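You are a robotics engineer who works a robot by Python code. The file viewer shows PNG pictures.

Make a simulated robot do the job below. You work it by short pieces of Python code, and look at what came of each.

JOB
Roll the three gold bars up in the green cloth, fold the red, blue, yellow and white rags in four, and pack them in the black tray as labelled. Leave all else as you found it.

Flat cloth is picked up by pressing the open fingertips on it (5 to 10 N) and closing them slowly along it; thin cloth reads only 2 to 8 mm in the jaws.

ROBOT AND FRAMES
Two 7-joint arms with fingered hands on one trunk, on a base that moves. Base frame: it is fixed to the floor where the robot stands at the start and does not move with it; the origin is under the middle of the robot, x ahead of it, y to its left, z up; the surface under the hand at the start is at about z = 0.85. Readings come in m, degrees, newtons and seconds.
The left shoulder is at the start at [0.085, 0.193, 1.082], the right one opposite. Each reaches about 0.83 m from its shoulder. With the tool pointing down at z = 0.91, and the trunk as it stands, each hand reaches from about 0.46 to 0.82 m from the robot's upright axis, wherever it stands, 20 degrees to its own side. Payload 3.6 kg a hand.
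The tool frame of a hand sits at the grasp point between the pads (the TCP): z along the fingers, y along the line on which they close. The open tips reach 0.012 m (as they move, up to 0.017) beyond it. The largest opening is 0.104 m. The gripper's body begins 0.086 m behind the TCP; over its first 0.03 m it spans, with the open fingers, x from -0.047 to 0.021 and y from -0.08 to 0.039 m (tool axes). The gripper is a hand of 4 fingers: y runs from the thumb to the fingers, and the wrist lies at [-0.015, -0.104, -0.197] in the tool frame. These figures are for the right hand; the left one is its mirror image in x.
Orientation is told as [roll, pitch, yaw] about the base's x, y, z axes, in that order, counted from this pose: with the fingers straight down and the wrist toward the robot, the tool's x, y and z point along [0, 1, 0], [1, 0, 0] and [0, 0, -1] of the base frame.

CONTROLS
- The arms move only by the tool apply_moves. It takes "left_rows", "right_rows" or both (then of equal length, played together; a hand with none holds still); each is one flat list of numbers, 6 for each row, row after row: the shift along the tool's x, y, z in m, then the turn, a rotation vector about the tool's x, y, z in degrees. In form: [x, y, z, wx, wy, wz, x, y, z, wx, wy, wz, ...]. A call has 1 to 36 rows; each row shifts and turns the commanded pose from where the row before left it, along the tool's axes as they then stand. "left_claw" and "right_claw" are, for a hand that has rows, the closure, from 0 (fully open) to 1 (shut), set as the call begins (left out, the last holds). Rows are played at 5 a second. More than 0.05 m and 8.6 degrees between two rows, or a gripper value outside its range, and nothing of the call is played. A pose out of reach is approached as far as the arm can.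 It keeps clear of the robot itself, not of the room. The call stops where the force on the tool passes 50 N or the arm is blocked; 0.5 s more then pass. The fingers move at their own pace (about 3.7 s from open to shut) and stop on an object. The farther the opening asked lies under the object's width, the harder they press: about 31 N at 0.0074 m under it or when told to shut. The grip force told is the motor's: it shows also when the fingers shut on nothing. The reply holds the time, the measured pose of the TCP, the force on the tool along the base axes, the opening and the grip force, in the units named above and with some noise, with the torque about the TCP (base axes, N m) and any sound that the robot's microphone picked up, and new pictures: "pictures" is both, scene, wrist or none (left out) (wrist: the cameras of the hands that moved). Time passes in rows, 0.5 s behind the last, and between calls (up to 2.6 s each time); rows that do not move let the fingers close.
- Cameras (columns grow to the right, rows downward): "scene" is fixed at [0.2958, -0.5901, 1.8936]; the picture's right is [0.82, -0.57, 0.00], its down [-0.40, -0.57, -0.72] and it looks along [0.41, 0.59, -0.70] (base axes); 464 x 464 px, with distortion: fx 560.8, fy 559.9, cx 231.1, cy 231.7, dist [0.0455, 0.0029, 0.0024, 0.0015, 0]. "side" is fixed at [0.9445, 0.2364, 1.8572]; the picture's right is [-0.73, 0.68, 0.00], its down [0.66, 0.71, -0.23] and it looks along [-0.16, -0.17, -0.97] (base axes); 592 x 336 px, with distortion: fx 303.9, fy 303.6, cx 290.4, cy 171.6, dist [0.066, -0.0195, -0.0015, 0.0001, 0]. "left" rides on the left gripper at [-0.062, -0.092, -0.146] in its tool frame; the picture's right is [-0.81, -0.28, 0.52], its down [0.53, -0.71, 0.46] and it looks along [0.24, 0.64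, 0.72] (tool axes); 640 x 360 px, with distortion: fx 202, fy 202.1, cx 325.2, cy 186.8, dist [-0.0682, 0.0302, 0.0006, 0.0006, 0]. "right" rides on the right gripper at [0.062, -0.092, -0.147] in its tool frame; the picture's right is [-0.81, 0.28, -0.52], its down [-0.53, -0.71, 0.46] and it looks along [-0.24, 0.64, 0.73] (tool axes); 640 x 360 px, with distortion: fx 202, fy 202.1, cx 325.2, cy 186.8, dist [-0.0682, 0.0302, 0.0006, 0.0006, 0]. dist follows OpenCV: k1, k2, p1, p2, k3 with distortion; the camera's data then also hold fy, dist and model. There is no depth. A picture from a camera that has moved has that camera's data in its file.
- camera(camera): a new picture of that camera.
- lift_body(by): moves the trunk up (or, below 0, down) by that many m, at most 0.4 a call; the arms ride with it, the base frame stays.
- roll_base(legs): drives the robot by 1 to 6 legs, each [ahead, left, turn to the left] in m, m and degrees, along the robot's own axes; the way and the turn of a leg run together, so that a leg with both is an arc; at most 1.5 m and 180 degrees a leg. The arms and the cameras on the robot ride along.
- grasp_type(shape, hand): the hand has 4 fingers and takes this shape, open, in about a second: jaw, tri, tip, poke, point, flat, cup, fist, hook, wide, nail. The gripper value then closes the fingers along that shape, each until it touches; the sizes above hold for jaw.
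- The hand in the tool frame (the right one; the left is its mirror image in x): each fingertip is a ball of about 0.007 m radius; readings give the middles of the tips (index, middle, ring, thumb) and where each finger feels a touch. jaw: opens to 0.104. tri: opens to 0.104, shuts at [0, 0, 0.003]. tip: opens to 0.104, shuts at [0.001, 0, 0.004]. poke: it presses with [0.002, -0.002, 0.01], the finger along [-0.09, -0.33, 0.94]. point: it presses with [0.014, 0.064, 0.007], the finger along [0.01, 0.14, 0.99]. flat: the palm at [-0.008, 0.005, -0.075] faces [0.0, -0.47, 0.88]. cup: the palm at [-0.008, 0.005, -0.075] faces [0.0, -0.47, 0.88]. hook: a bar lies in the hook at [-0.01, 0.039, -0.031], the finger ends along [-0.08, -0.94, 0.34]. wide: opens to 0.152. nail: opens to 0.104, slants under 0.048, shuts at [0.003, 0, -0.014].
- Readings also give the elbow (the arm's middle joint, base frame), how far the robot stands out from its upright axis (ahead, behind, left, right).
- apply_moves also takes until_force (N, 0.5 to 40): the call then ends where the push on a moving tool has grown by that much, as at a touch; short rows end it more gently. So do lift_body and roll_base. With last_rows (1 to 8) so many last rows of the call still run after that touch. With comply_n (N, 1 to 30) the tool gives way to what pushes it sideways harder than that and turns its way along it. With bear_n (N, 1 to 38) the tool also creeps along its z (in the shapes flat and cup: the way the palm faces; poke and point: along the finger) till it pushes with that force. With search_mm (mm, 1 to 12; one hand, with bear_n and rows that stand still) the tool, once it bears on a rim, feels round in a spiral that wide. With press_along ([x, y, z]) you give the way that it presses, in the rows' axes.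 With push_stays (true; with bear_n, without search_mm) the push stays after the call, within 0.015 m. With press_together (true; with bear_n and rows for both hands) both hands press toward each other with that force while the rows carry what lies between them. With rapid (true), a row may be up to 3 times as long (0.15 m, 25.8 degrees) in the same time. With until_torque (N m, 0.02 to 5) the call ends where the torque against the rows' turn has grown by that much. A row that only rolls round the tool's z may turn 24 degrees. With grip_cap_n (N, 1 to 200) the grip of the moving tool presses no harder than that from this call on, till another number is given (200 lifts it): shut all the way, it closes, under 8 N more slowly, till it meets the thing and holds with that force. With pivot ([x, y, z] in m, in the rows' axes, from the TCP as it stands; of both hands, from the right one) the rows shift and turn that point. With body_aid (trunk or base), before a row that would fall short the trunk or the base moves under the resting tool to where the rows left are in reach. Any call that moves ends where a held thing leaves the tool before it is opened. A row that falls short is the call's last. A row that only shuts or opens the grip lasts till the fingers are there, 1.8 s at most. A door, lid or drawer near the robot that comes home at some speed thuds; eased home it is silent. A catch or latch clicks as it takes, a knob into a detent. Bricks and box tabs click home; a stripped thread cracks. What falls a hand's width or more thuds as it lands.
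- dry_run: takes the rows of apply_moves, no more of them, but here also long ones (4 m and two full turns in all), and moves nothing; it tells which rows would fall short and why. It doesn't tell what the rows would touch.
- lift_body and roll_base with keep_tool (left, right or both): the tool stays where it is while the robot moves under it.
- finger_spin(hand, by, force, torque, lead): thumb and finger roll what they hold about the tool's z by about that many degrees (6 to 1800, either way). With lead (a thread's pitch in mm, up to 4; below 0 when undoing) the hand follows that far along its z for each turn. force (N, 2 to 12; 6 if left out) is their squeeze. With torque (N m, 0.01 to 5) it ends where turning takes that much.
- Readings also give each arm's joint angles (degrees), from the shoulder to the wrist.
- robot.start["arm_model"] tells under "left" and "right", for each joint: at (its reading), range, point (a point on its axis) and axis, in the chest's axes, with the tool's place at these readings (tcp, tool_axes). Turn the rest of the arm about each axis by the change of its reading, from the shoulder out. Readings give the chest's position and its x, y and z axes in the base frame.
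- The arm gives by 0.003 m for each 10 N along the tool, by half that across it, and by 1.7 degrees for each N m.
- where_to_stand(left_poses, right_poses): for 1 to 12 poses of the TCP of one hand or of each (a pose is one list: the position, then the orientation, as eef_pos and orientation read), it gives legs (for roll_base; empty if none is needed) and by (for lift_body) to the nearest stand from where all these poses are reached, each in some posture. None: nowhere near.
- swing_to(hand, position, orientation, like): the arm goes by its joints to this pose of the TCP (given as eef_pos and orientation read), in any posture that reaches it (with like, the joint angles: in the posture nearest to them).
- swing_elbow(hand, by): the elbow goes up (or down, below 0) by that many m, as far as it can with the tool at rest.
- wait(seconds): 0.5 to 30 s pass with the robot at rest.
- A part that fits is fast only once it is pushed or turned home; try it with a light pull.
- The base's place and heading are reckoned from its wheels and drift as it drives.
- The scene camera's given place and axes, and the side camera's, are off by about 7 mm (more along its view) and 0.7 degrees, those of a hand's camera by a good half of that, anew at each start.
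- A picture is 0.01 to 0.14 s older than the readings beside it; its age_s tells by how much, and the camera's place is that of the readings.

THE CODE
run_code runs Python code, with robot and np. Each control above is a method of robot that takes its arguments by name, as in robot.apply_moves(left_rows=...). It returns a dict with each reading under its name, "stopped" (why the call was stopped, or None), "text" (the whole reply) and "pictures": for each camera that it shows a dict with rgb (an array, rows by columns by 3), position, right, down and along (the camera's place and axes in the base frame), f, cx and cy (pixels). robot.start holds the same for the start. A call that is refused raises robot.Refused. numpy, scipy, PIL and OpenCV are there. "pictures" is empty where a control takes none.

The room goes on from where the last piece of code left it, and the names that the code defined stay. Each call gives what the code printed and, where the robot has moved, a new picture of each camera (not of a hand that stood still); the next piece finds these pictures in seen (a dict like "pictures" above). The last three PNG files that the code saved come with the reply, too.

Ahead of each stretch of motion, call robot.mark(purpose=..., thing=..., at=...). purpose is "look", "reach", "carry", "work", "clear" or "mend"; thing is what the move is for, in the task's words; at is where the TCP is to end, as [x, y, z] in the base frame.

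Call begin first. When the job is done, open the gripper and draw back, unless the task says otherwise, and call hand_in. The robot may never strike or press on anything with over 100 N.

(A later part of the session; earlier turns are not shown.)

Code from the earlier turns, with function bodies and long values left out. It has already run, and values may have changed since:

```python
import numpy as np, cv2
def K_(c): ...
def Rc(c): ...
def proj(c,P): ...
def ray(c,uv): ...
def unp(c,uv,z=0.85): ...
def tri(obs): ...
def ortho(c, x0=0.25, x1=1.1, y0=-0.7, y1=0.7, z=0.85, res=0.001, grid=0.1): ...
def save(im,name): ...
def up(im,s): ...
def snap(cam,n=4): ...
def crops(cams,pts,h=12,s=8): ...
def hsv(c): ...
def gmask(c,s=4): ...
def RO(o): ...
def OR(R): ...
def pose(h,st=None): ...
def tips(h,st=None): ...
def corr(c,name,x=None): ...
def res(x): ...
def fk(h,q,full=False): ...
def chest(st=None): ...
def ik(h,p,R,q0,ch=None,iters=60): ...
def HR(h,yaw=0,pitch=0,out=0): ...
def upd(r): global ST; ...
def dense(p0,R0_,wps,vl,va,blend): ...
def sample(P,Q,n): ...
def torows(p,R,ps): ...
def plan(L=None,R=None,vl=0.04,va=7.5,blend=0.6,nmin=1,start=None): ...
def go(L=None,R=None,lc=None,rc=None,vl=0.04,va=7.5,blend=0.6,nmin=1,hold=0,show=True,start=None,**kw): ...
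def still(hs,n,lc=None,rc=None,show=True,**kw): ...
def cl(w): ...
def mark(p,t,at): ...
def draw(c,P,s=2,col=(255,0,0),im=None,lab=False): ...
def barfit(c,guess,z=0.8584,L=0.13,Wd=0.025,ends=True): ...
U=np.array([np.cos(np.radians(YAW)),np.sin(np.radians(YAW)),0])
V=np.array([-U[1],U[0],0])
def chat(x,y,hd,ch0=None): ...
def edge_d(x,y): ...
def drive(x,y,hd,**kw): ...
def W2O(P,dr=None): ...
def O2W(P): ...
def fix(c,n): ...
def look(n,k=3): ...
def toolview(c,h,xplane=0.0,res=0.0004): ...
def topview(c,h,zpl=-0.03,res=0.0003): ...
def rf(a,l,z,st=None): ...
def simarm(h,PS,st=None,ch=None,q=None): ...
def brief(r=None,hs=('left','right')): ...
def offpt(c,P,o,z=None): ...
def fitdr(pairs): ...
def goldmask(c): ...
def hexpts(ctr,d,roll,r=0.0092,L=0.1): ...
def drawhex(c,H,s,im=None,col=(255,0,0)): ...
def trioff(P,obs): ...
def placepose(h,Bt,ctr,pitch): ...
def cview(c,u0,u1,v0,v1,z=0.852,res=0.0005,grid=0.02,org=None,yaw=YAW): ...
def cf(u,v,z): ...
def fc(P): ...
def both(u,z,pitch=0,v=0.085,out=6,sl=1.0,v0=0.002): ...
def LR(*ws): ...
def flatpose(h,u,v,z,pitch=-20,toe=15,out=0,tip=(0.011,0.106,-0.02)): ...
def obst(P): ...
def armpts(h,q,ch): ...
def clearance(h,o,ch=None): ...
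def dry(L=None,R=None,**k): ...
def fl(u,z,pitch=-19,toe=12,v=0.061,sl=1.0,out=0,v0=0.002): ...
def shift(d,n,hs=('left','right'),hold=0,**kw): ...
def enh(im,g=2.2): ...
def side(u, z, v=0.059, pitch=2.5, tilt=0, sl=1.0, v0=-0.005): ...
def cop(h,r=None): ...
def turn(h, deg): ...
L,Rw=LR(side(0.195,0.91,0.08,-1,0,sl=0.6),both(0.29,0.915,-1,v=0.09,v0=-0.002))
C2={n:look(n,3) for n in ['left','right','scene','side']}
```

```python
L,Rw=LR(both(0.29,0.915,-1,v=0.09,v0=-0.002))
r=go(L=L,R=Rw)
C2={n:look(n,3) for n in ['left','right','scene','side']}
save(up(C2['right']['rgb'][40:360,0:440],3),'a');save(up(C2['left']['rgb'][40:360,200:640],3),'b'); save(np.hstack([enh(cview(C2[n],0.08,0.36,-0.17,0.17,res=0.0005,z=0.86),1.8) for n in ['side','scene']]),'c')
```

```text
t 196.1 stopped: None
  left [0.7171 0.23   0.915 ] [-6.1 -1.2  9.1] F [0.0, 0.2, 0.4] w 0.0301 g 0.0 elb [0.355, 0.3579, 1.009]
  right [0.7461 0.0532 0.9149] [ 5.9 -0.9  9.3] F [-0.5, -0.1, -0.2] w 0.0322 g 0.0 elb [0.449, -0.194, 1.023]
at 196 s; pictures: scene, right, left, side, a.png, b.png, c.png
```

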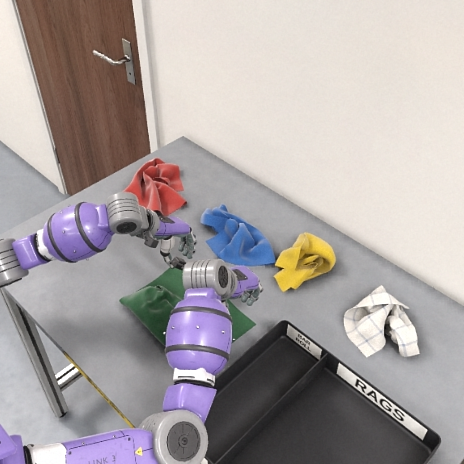

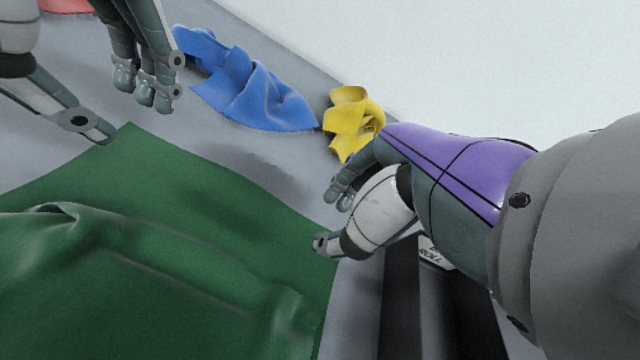

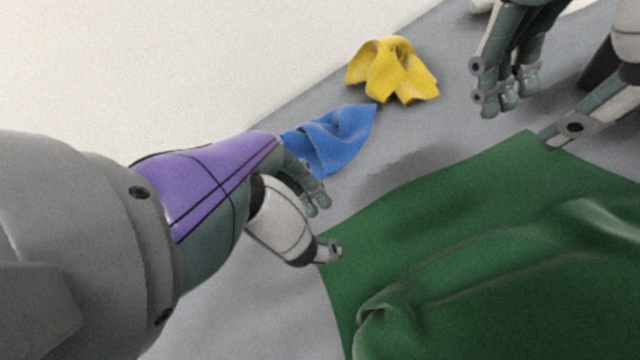

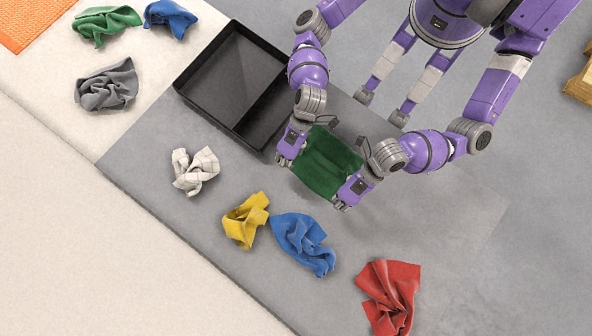

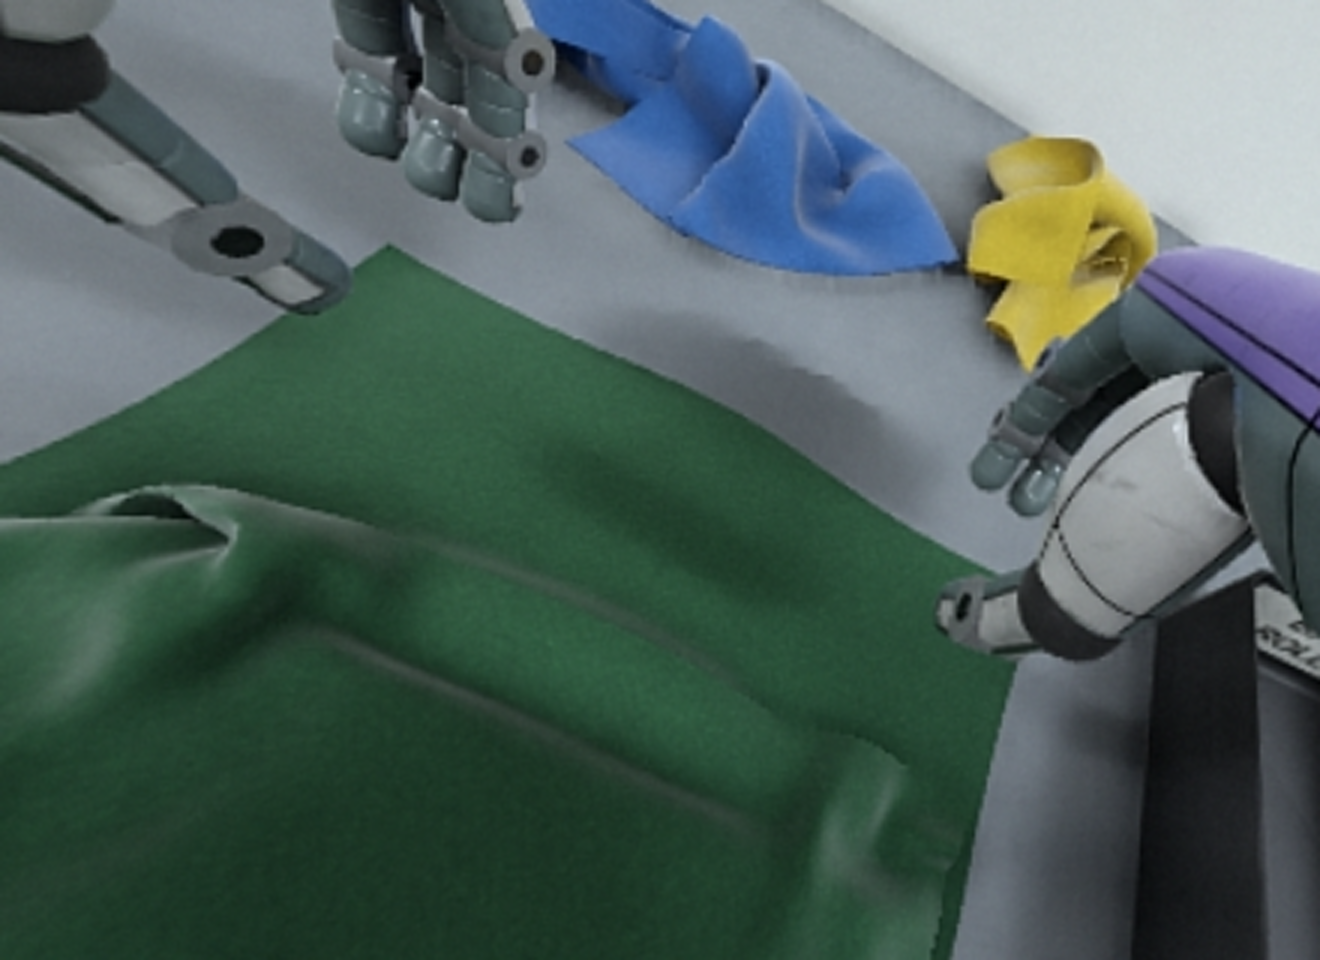

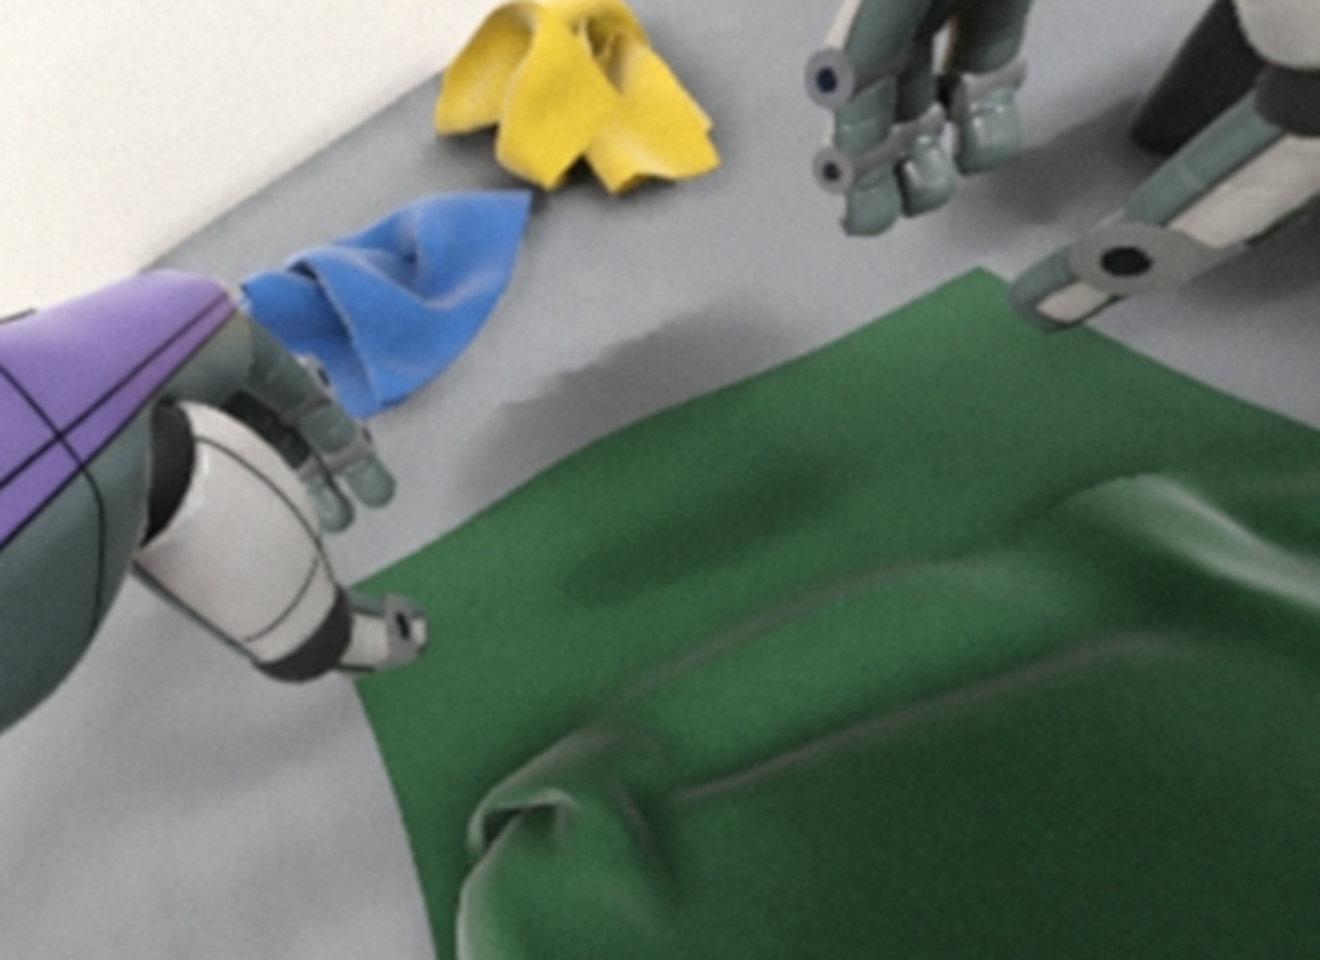

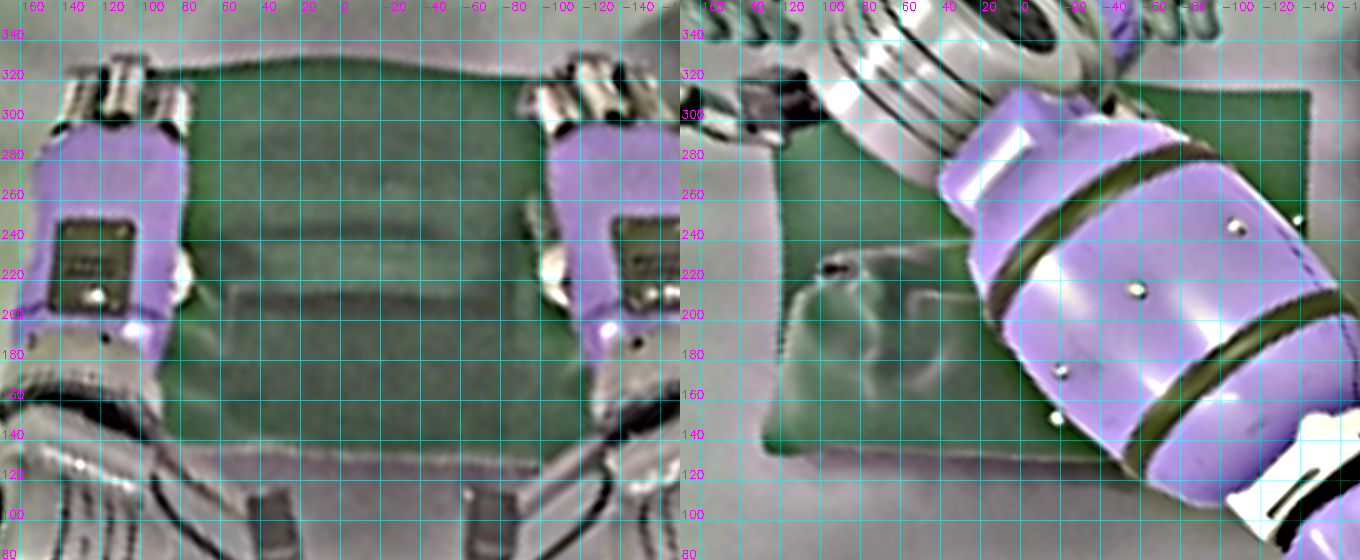

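```python
import inspect
cs={n:look(n) for n in ['side','scene','left','right']}
save(np.hstack([cview(cs['side'],0.0,0.40,-0.22,0.22,res=0.0007),cview(cs['scene'],0.0,0.40,-0.22,0.22,res=0.0007)]),'a.png')
save(np.vstack([up(cs['left']['rgb'],1.5) if False else cv2.resize(cs['left']['rgb'],None,fx=1.5,fy=1.5,interpolation=cv2.INTER_CUBIC),cv2.resize(cs['right']['rgb'],None,fx=1.5,fy=1.5,interpolation=cv2.INTER_CUBIC)]),'b.png')
save(cview(cs['side'],-0.1,0.75,-0.65,0.7,res=0.001,grid=0.05),'c.png')
brief()
```

```text
t 196.1 stopped: None
  left [0.7171 0.23   0.915 ] [-6.1 -1.2  9.1] F [0.0, 0.2, 0.4] w 0.0301 g 0.0 elb [0.355, 0.3579, 1.009]
  right [0.7461 0.0532 0.9149] [ 5.9 -0.9  9.3] F [-0.5, -0.1, -0.2] w 0.0322 g 0.0 elb [0.449, -0.194, 1.023]
at 196 s; pictures: a.png.png, b.png.png, c.png.png
```

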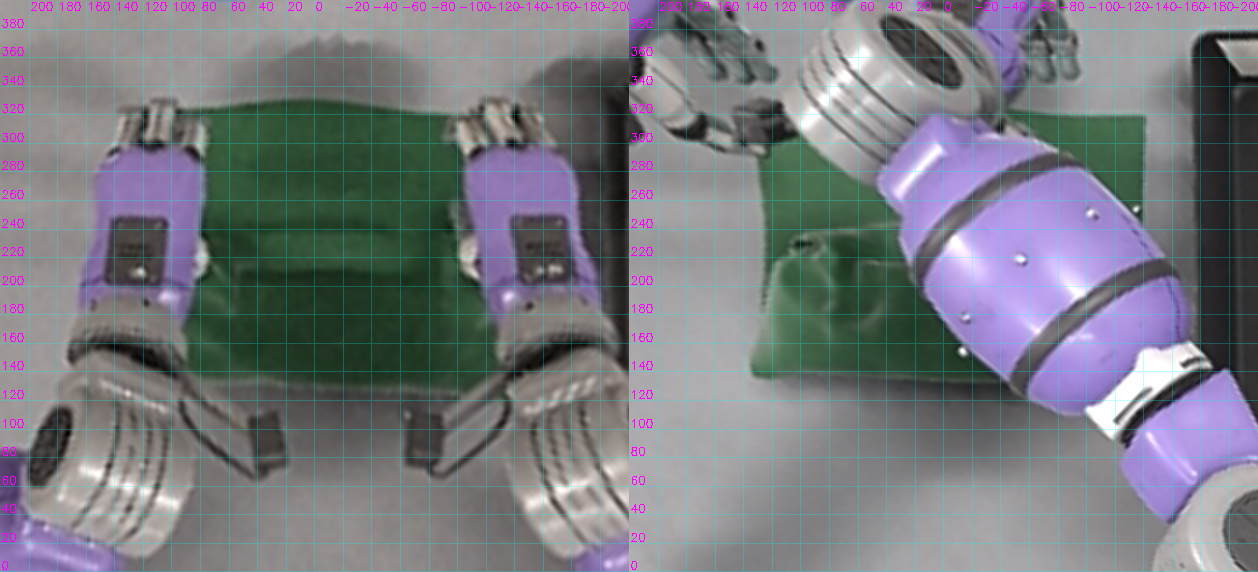

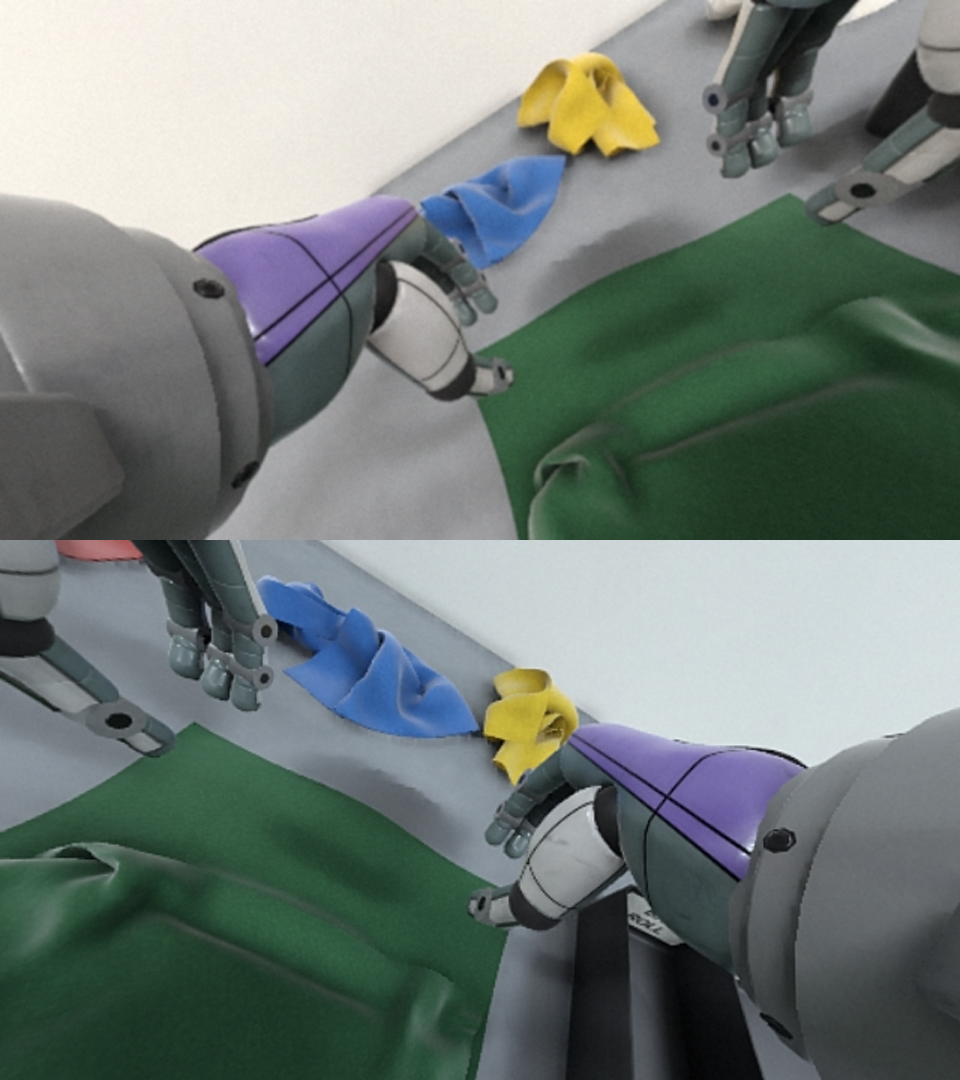

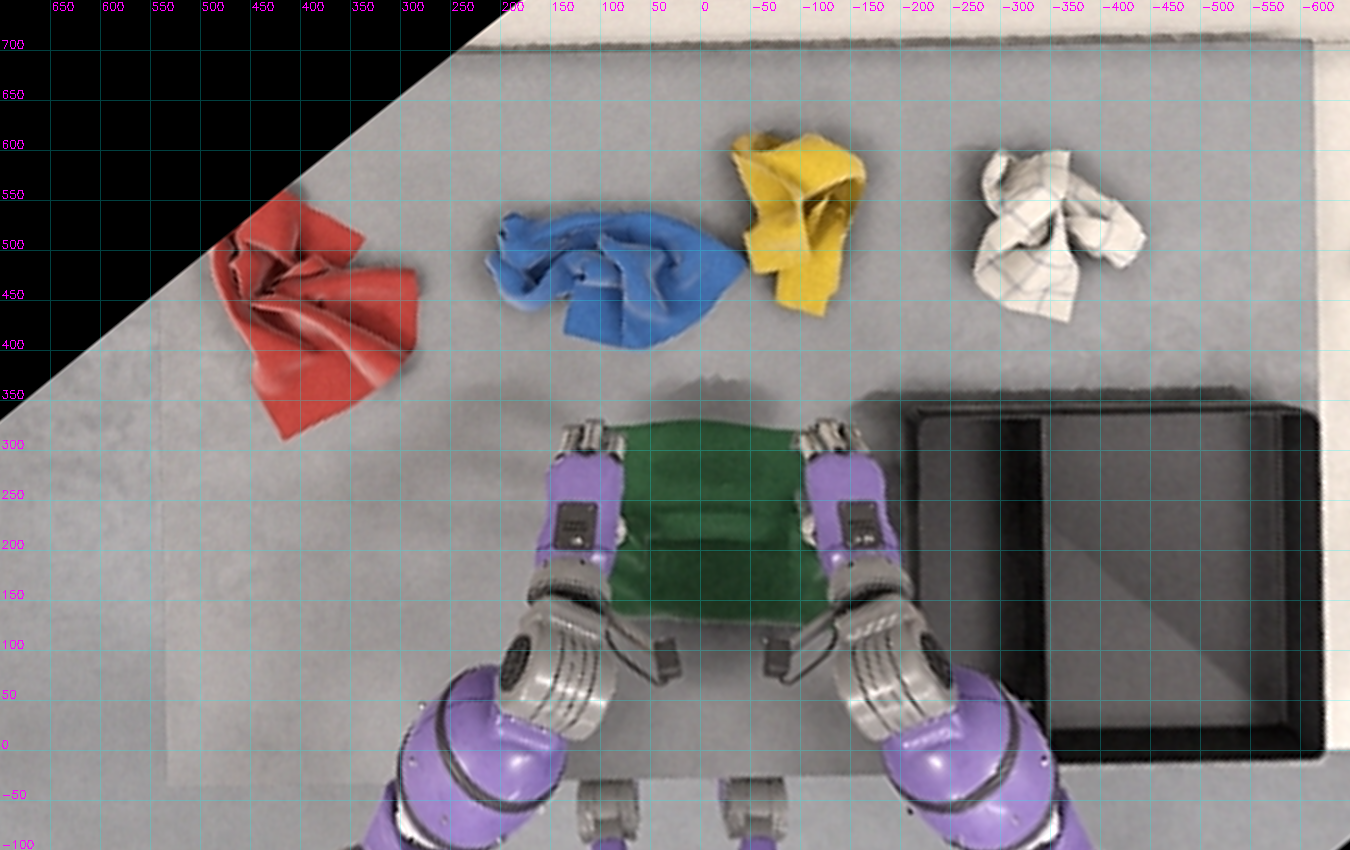

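```python
mark('reach','far edge of the green cloth',cf(0.291,-0.092,0.863))
L,R=LR(both(0.291,0.866,-1,v=0.09,v0=-0.002))
go(L=L,R=R,vl=0.02)
still(('left','right'),5,bear_n=5.5)
print(cop('left'),cop('right'))
for h in ('left','right'): print(h,[fc(t).round(4) for t in tips(h)])
cs={n:look(n) for n in ['left','right']}
save(np.hstack([cview(cs['left'],0.1,0.36,-0.16,0.16,res=0.0005),cview(cs['right'],0.1,0.36,-0.16,0.16,res=0.0005)]),'a')
```

```text
t 197.7 stopped: None
  left [0.7178 0.2308 0.866 ] [-5.7 -0.8  9.5] F [0.0, 0.1, 0.7] w 0.0301 g 0.1 elb [0.346, 0.356, 0.993]
  right [0.7476 0.0524 0.8654] [ 5.9 -0.9  9.4] F [-0.5, 0.0, 0.1] w 0.0322 g 0.0 elb [0.439, -0.193, 1.003]
t 198.9 stopped: None
  left [0.7181 0.2308 0.8636] [-5.8 -1.1  9.5] F [-0.1, 0.7, 6.2] w 0.0308 g 0.2 elb [0.346, 0.355, 0.992]
  right [0.7473 0.0538 0.8623] [ 5.9 -1.   9.4] F [-0.6, -0.2, 6.2] w 0.0329 g 0.2 elb [0.438, -0.191, 1.001]
     left_mean force : [-0.14, 0.44, 3.35]
     right_mean force : [-0.41, -0.13, 2.76]
[0.0032 0.0003] [-0.0057 -0.0027]
left [array([0.3138, 0.0816, 0.861 ]), array([0.3129, 0.0988, 0.8586]), array([0.315 , 0.1152, 0.861 ]), array([0.2668, 0.0882, 0.8602])]
right [array([ 0.314 , -0.0845,  0.8586]), array([ 0.3127, -0.1019,  0.8591]), array([ 0.3138, -0.119 ,  0.8596]), array([ 0.2669, -0.0908,  0.859 ])]
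at 199 s; pictures: scene, right, left, side, a.png
```

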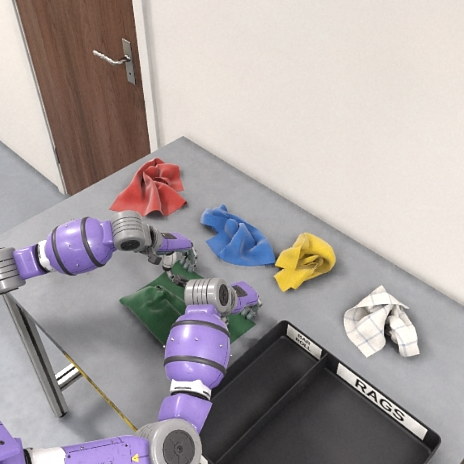

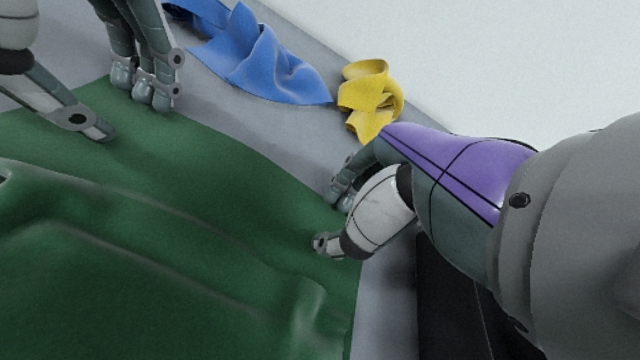

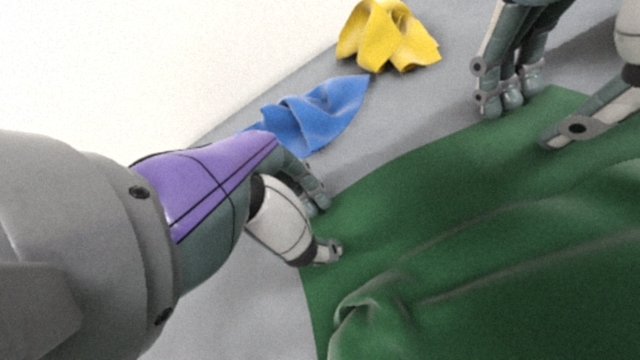

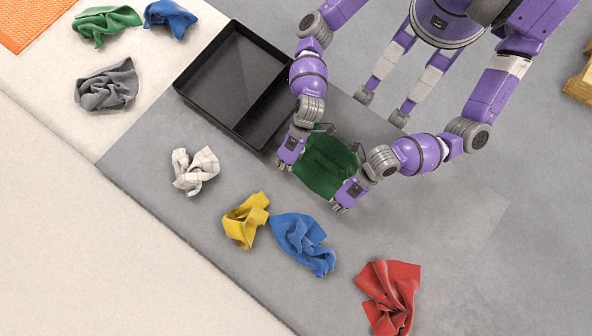

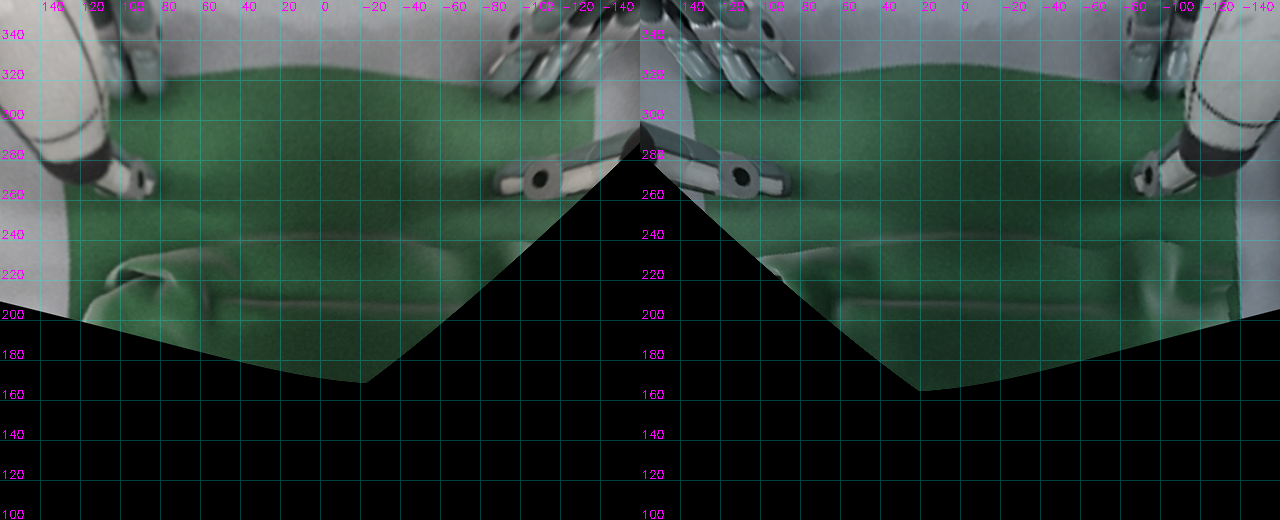

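```python
mark('work','far edge of the green cloth',cf(0.276,-0.092,0.863))
shift(-0.014*U,6,hold=3,left_claw=1.0,right_claw=1.0,grip_cap_n=15,bear_n=5.5)
for h in ('left','right'): print(h,[fc(t).round(4) for t in tips(h)])
L,R=LR(both(0.272,0.882,-1,v=0.09,v0=-0.002),both(0.252,0.908,-1,v=0.09,v0=-0.002))
go(L=L,R=R,vl=0.015)
cs={n:look(n) for n in ['left','right']}
save(np.vstack([cv2.resize(cs[n]['rgb'],None,fx=1.5,fy=1.5,interpolation=cv2.INTER_CUBIC) for n in cs]),'b')
```

```text
t 201.2 stopped: None
  left [0.7048 0.227  0.864 ] [-5.9 -1.   9.4] F [0.1, -1.8, 4.0] w 0.0 g 15.2 elb [0.338, 0.361, 0.985]
  right [0.734  0.0523 0.8631] [ 6.  -1.2  9.4] F [-0.9, 0.8, 7.5] w 0.0 g 15.0 elb [0.433, -0.201, 0.995]
     left_mean force : [0.46, -0.45, 5.72]
     right_mean force : [0.6, 0.68, 6.96]
left [array([0.282 , 0.0816, 0.859 ]), array([0.2797, 0.098 , 0.8597]), array([0.2779, 0.1141, 0.8606]), array([0.269 , 0.0869, 0.8604])]
right [array([ 0.2768, -0.083 ,  0.8615]), array([ 0.2818, -0.1009,  0.859 ]), array([ 0.277 , -0.1185,  0.8599]), array([ 0.2722, -0.0893,  0.8602])]
t 203.2 stopped: None
  left [0.68   0.2249 0.9052] [-5.8 -0.9  9.6] F [0.6, -1.8, 0.4] w 0.0 g 14.8 elb [0.335, 0.374, 0.99]
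  right [0.7091 0.0458 0.9046] [ 5.9 -0.9  9.3] F [-0.7, 1.9, 0.1] w 0.0 g 14.9 elb [0.433, -0.216, 1.003]
at 203 s; pictures: scene, right, left, side, b.png
```

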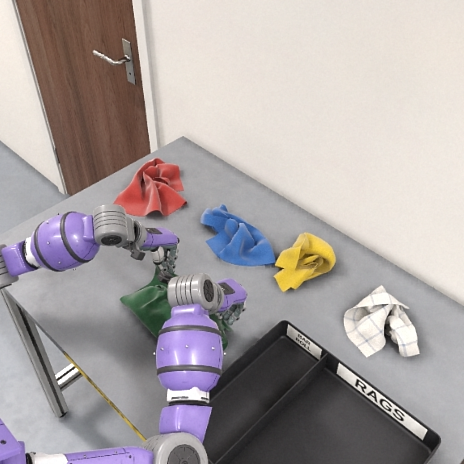

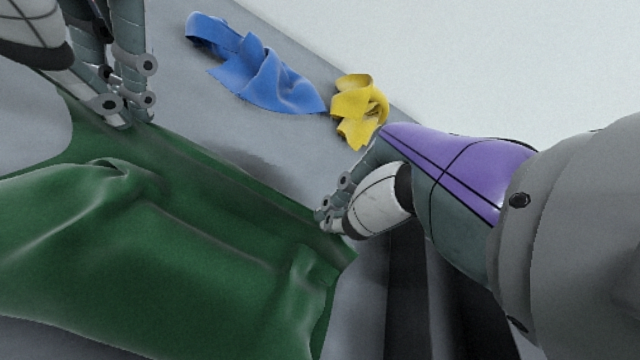

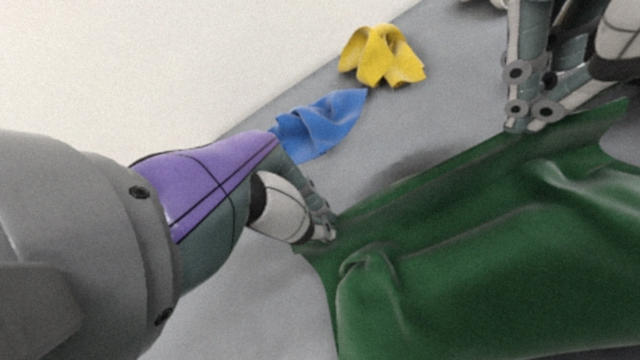

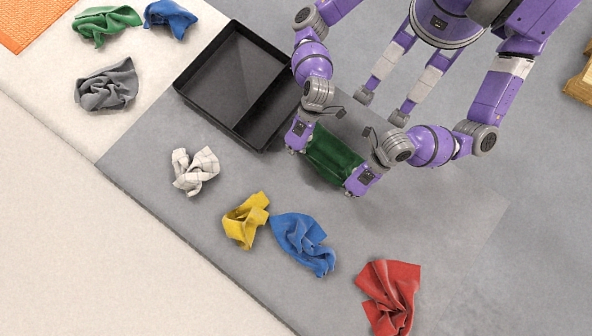

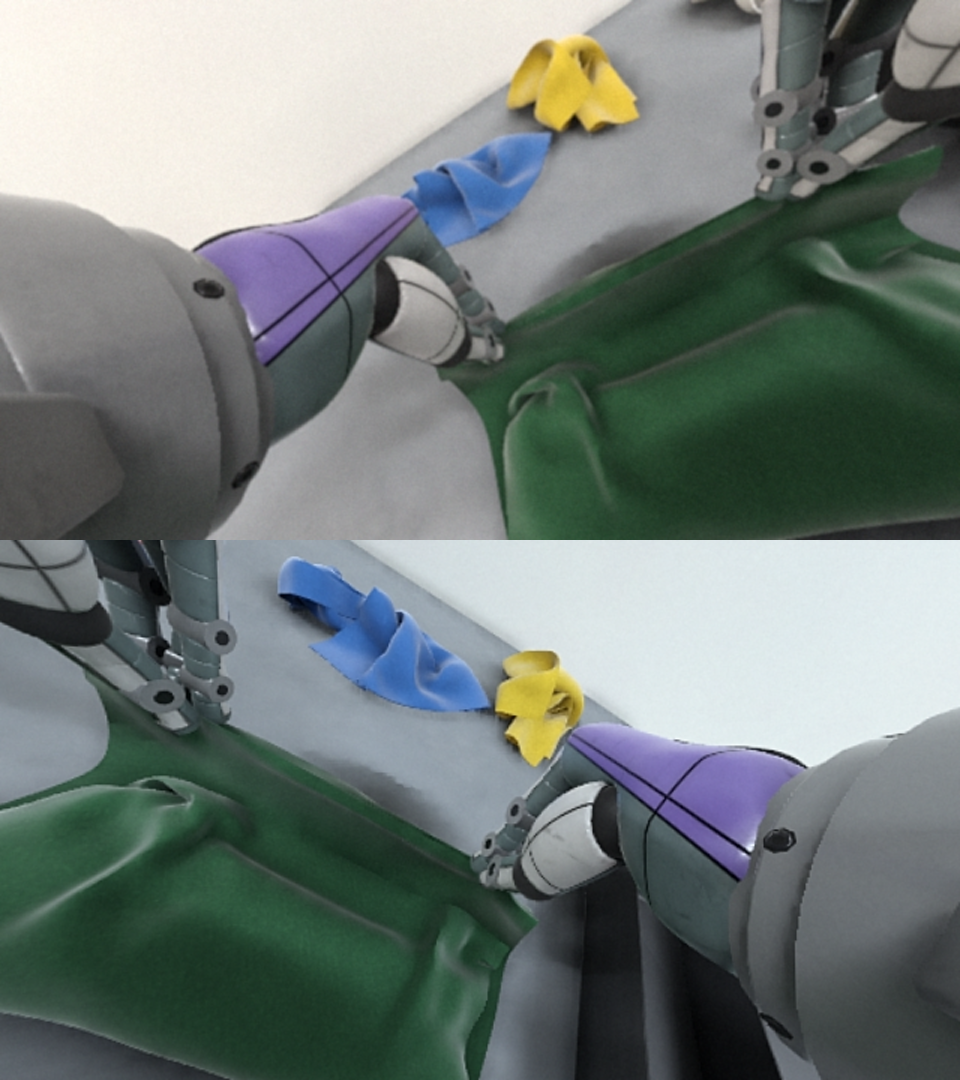

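```python
mark('work','green cloth wrapped over the bars',cf(0.135,-0.092,0.895))
k=dict(v=0.089,v0=-0.002)
L,R=LR(both(0.222,0.924,-1,**k),both(0.19,0.929,-1,**k),both(0.16,0.917,-1,**k),both(0.137,0.895,-1,**k))
if dry(L=L,R=R,vl=0.015):
    go(L=L,R=R,vl=0.015,hold=2)
cs={n:look(n) for n in ['left','right','side','scene']}
save(np.vstack([cv2.resize(cs[n]['rgb'],None,fx=1.5,fy=1.5,interpolation=cv2.INTER_CUBIC) for n in ['left','right']]),'b')
save(np.hstack([cview(cs[n],0.05,0.30,-0.16,0.16,z=0.87,res=0.0005) for n in ['side','scene']]),'a')
```

```text
12 rows: every row is in reach
   left low elbow [0.277 0.408 0.954] end q [ 70.  29. -43. 118.  27. -95.  53.] err 0.0003 clear (np.float64(0.076), 'elbow', 'table', 11)
   right low elbow [ 0.392 -0.269  0.975] end q [ 73.  36. -47. 120.  31. -92.  58.] err 0.0003 clear (np.float64(0.056), 'fore', 'tray', 0)
   arm to arm (np.float64(0.033), 'cam', 'cam', 3)
t 206.2 stopped: None
  left [0.5662 0.2055 0.8948] [-6.4 -0.9  9. ] F [0.5, -0.1, 0.2] w 0.0 g 15.0 elb [0.276, 0.41, 0.953]
  right [0.5951 0.0293 0.8942] [ 5.9 -0.9  9.4] F [-0.4, 0.3, 0.2] w 0.0 g 14.4 elb [0.393, -0.269, 0.975]
     left_mean force : [0.45, -0.06, 0.31]
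     right_mean force : [-0.41, 0.36, 0.18]
at 206 s; pictures: scene, right, left, side, b.png, a.png
```

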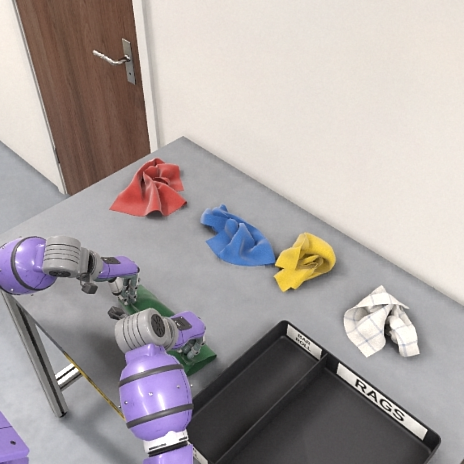

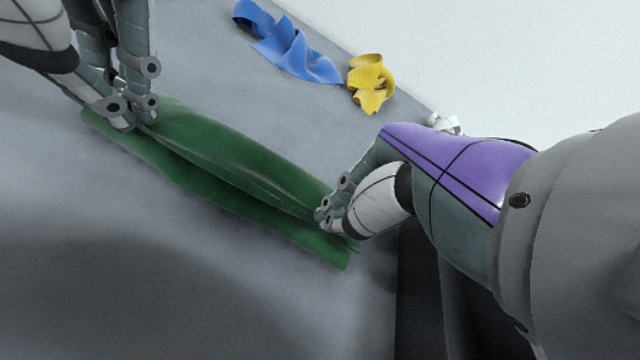

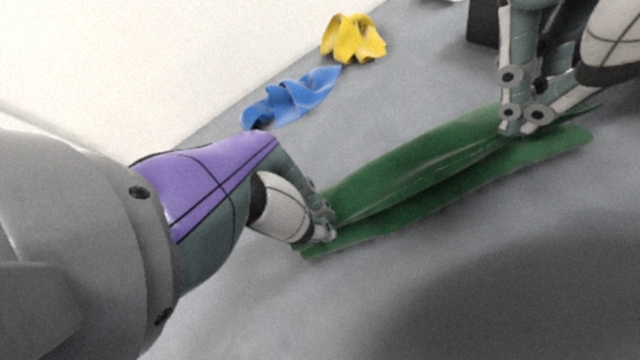

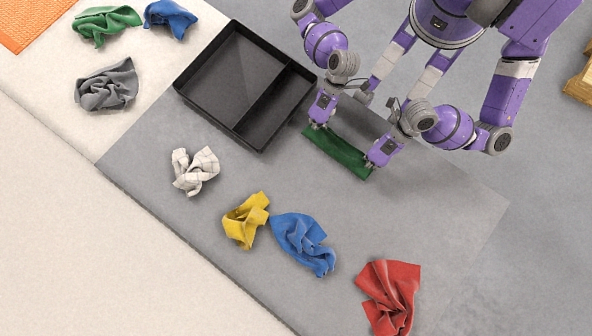

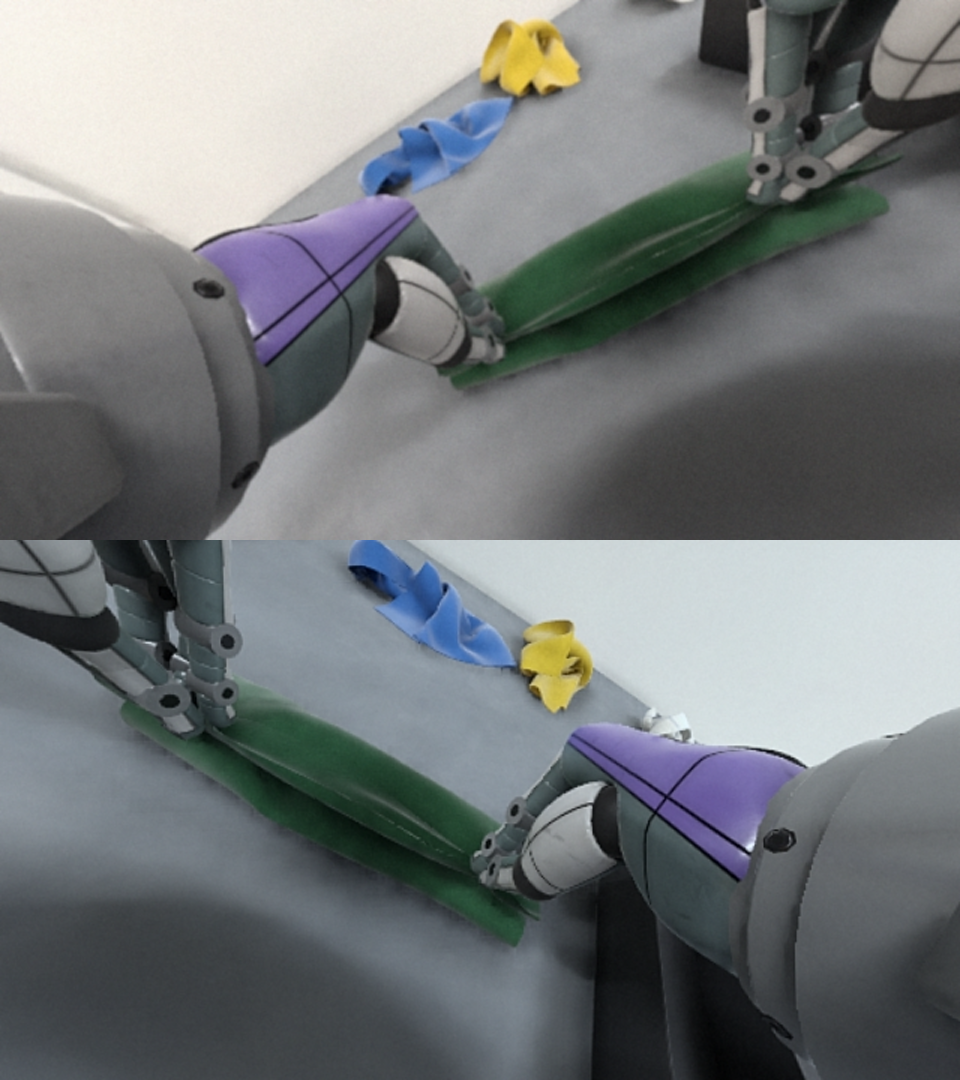

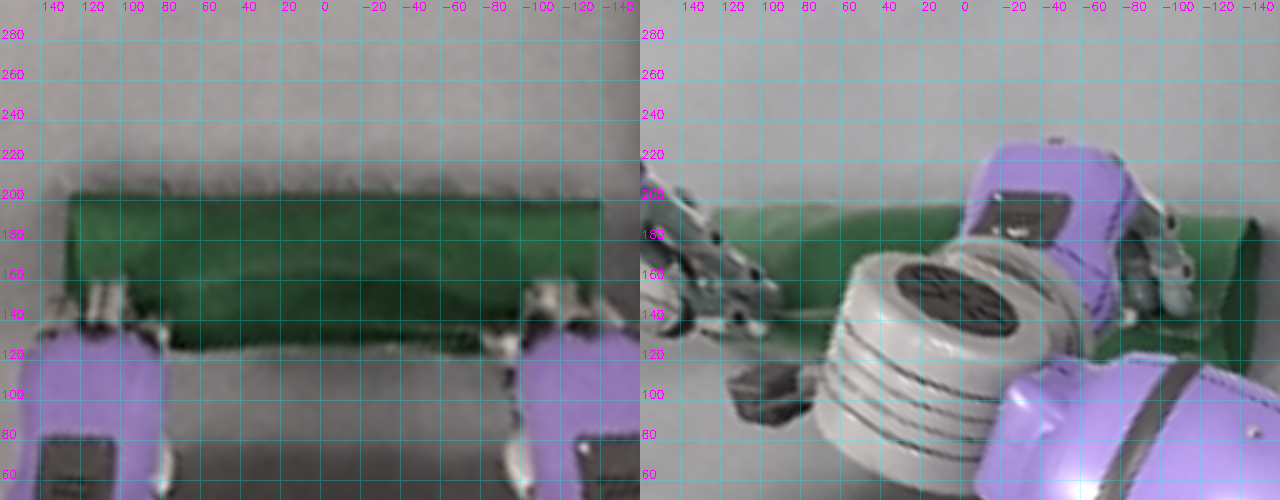

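```python
cs={n:look(n,6) for n in ['left','right']}
a=cv2.resize(enh(cs['left']['rgb'][50:280,280:620]),None,fx=3.5,fy=3.5,interpolation=cv2.INTER_CUBIC)
b=cv2.resize(enh(cs['right']['rgb'][60:290,60:400]),None,fx=3.5,fy=3.5,interpolation=cv2.INTER_CUBIC)
save(a,'a');save(b,'b')
```

```text
at 206 s; pictures: a.png, b.png
```

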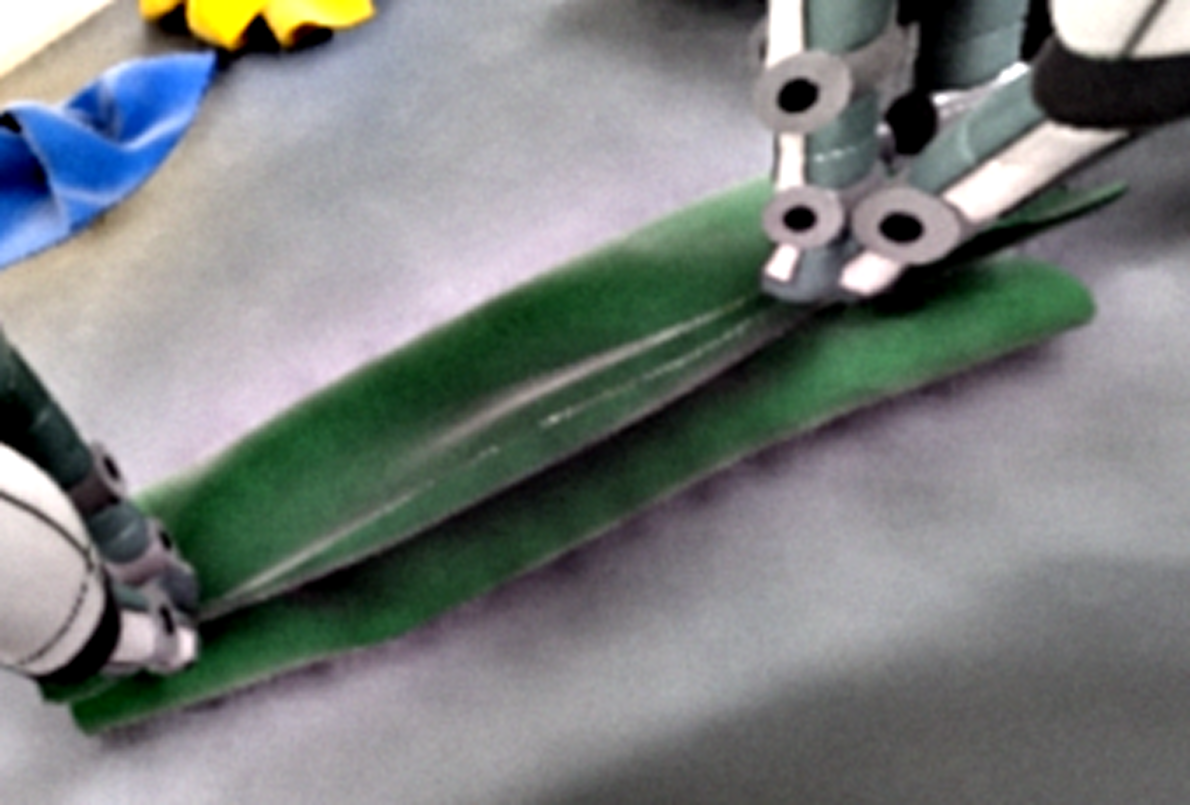

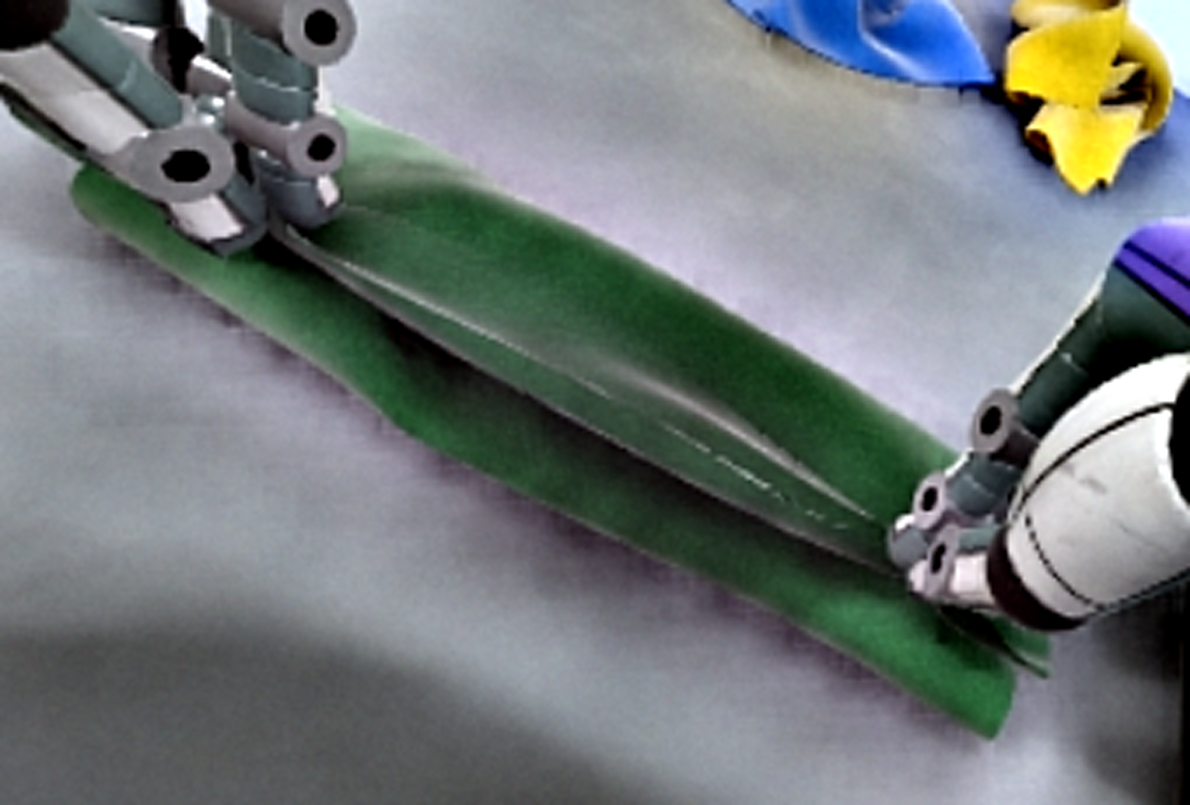

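```python
mark('work','green cloth wrapped over the bars',cf(0.118,-0.092,0.886))
k=dict(v=0.089,v0=-0.002)
L,R=LR(both(0.118,0.886,-1,**k))
go(L=L,R=R,vl=0.008,hold=3)
def shots(z=0.87):
    global cs
    cs={n:look(n,5) for n in ['left','right','side','scene']}
    a=cv2.resize(enh(cs['left']['rgb'][50:280,280:620],1.6),None,fx=2.2,fy=2.2,interpolation=cv2.INTER_CUBIC)
    b=cv2.resize(enh(cs['right']['rgb'][60:290,60:400],1.6),None,fx=2.2,fy=2.2,interpolation=cv2.INTER_CUBIC)
    save(np.hstack([a,b]),'b')
    save(np.hstack([cview(cs[n],0.04,0.26,-0.16,0.16,z=z,res=0.0005) for n in ['side','scene']]),'a')
shots()
```

```text
t 208.1 stopped: None
  left [0.5476 0.202  0.8862] [-5.8 -0.9  9.6] F [0.3, 0.2, 0.2] w 0.0 g 15.5 elb [0.266, 0.412, 0.946]
  right [0.5763 0.0262 0.8867] [ 6.2 -1.2  9. ] F [-0.1, 0.1, 0.1] w 0.0 g 15.1 elb [0.383, -0.277, 0.968]
     left_mean force : [0.25, 0.15, 0.36]
     right_mean force : [0.08, 0.24, 0.26]
at 208 s; pictures: scene, right, left, side, b.png, a.png
```

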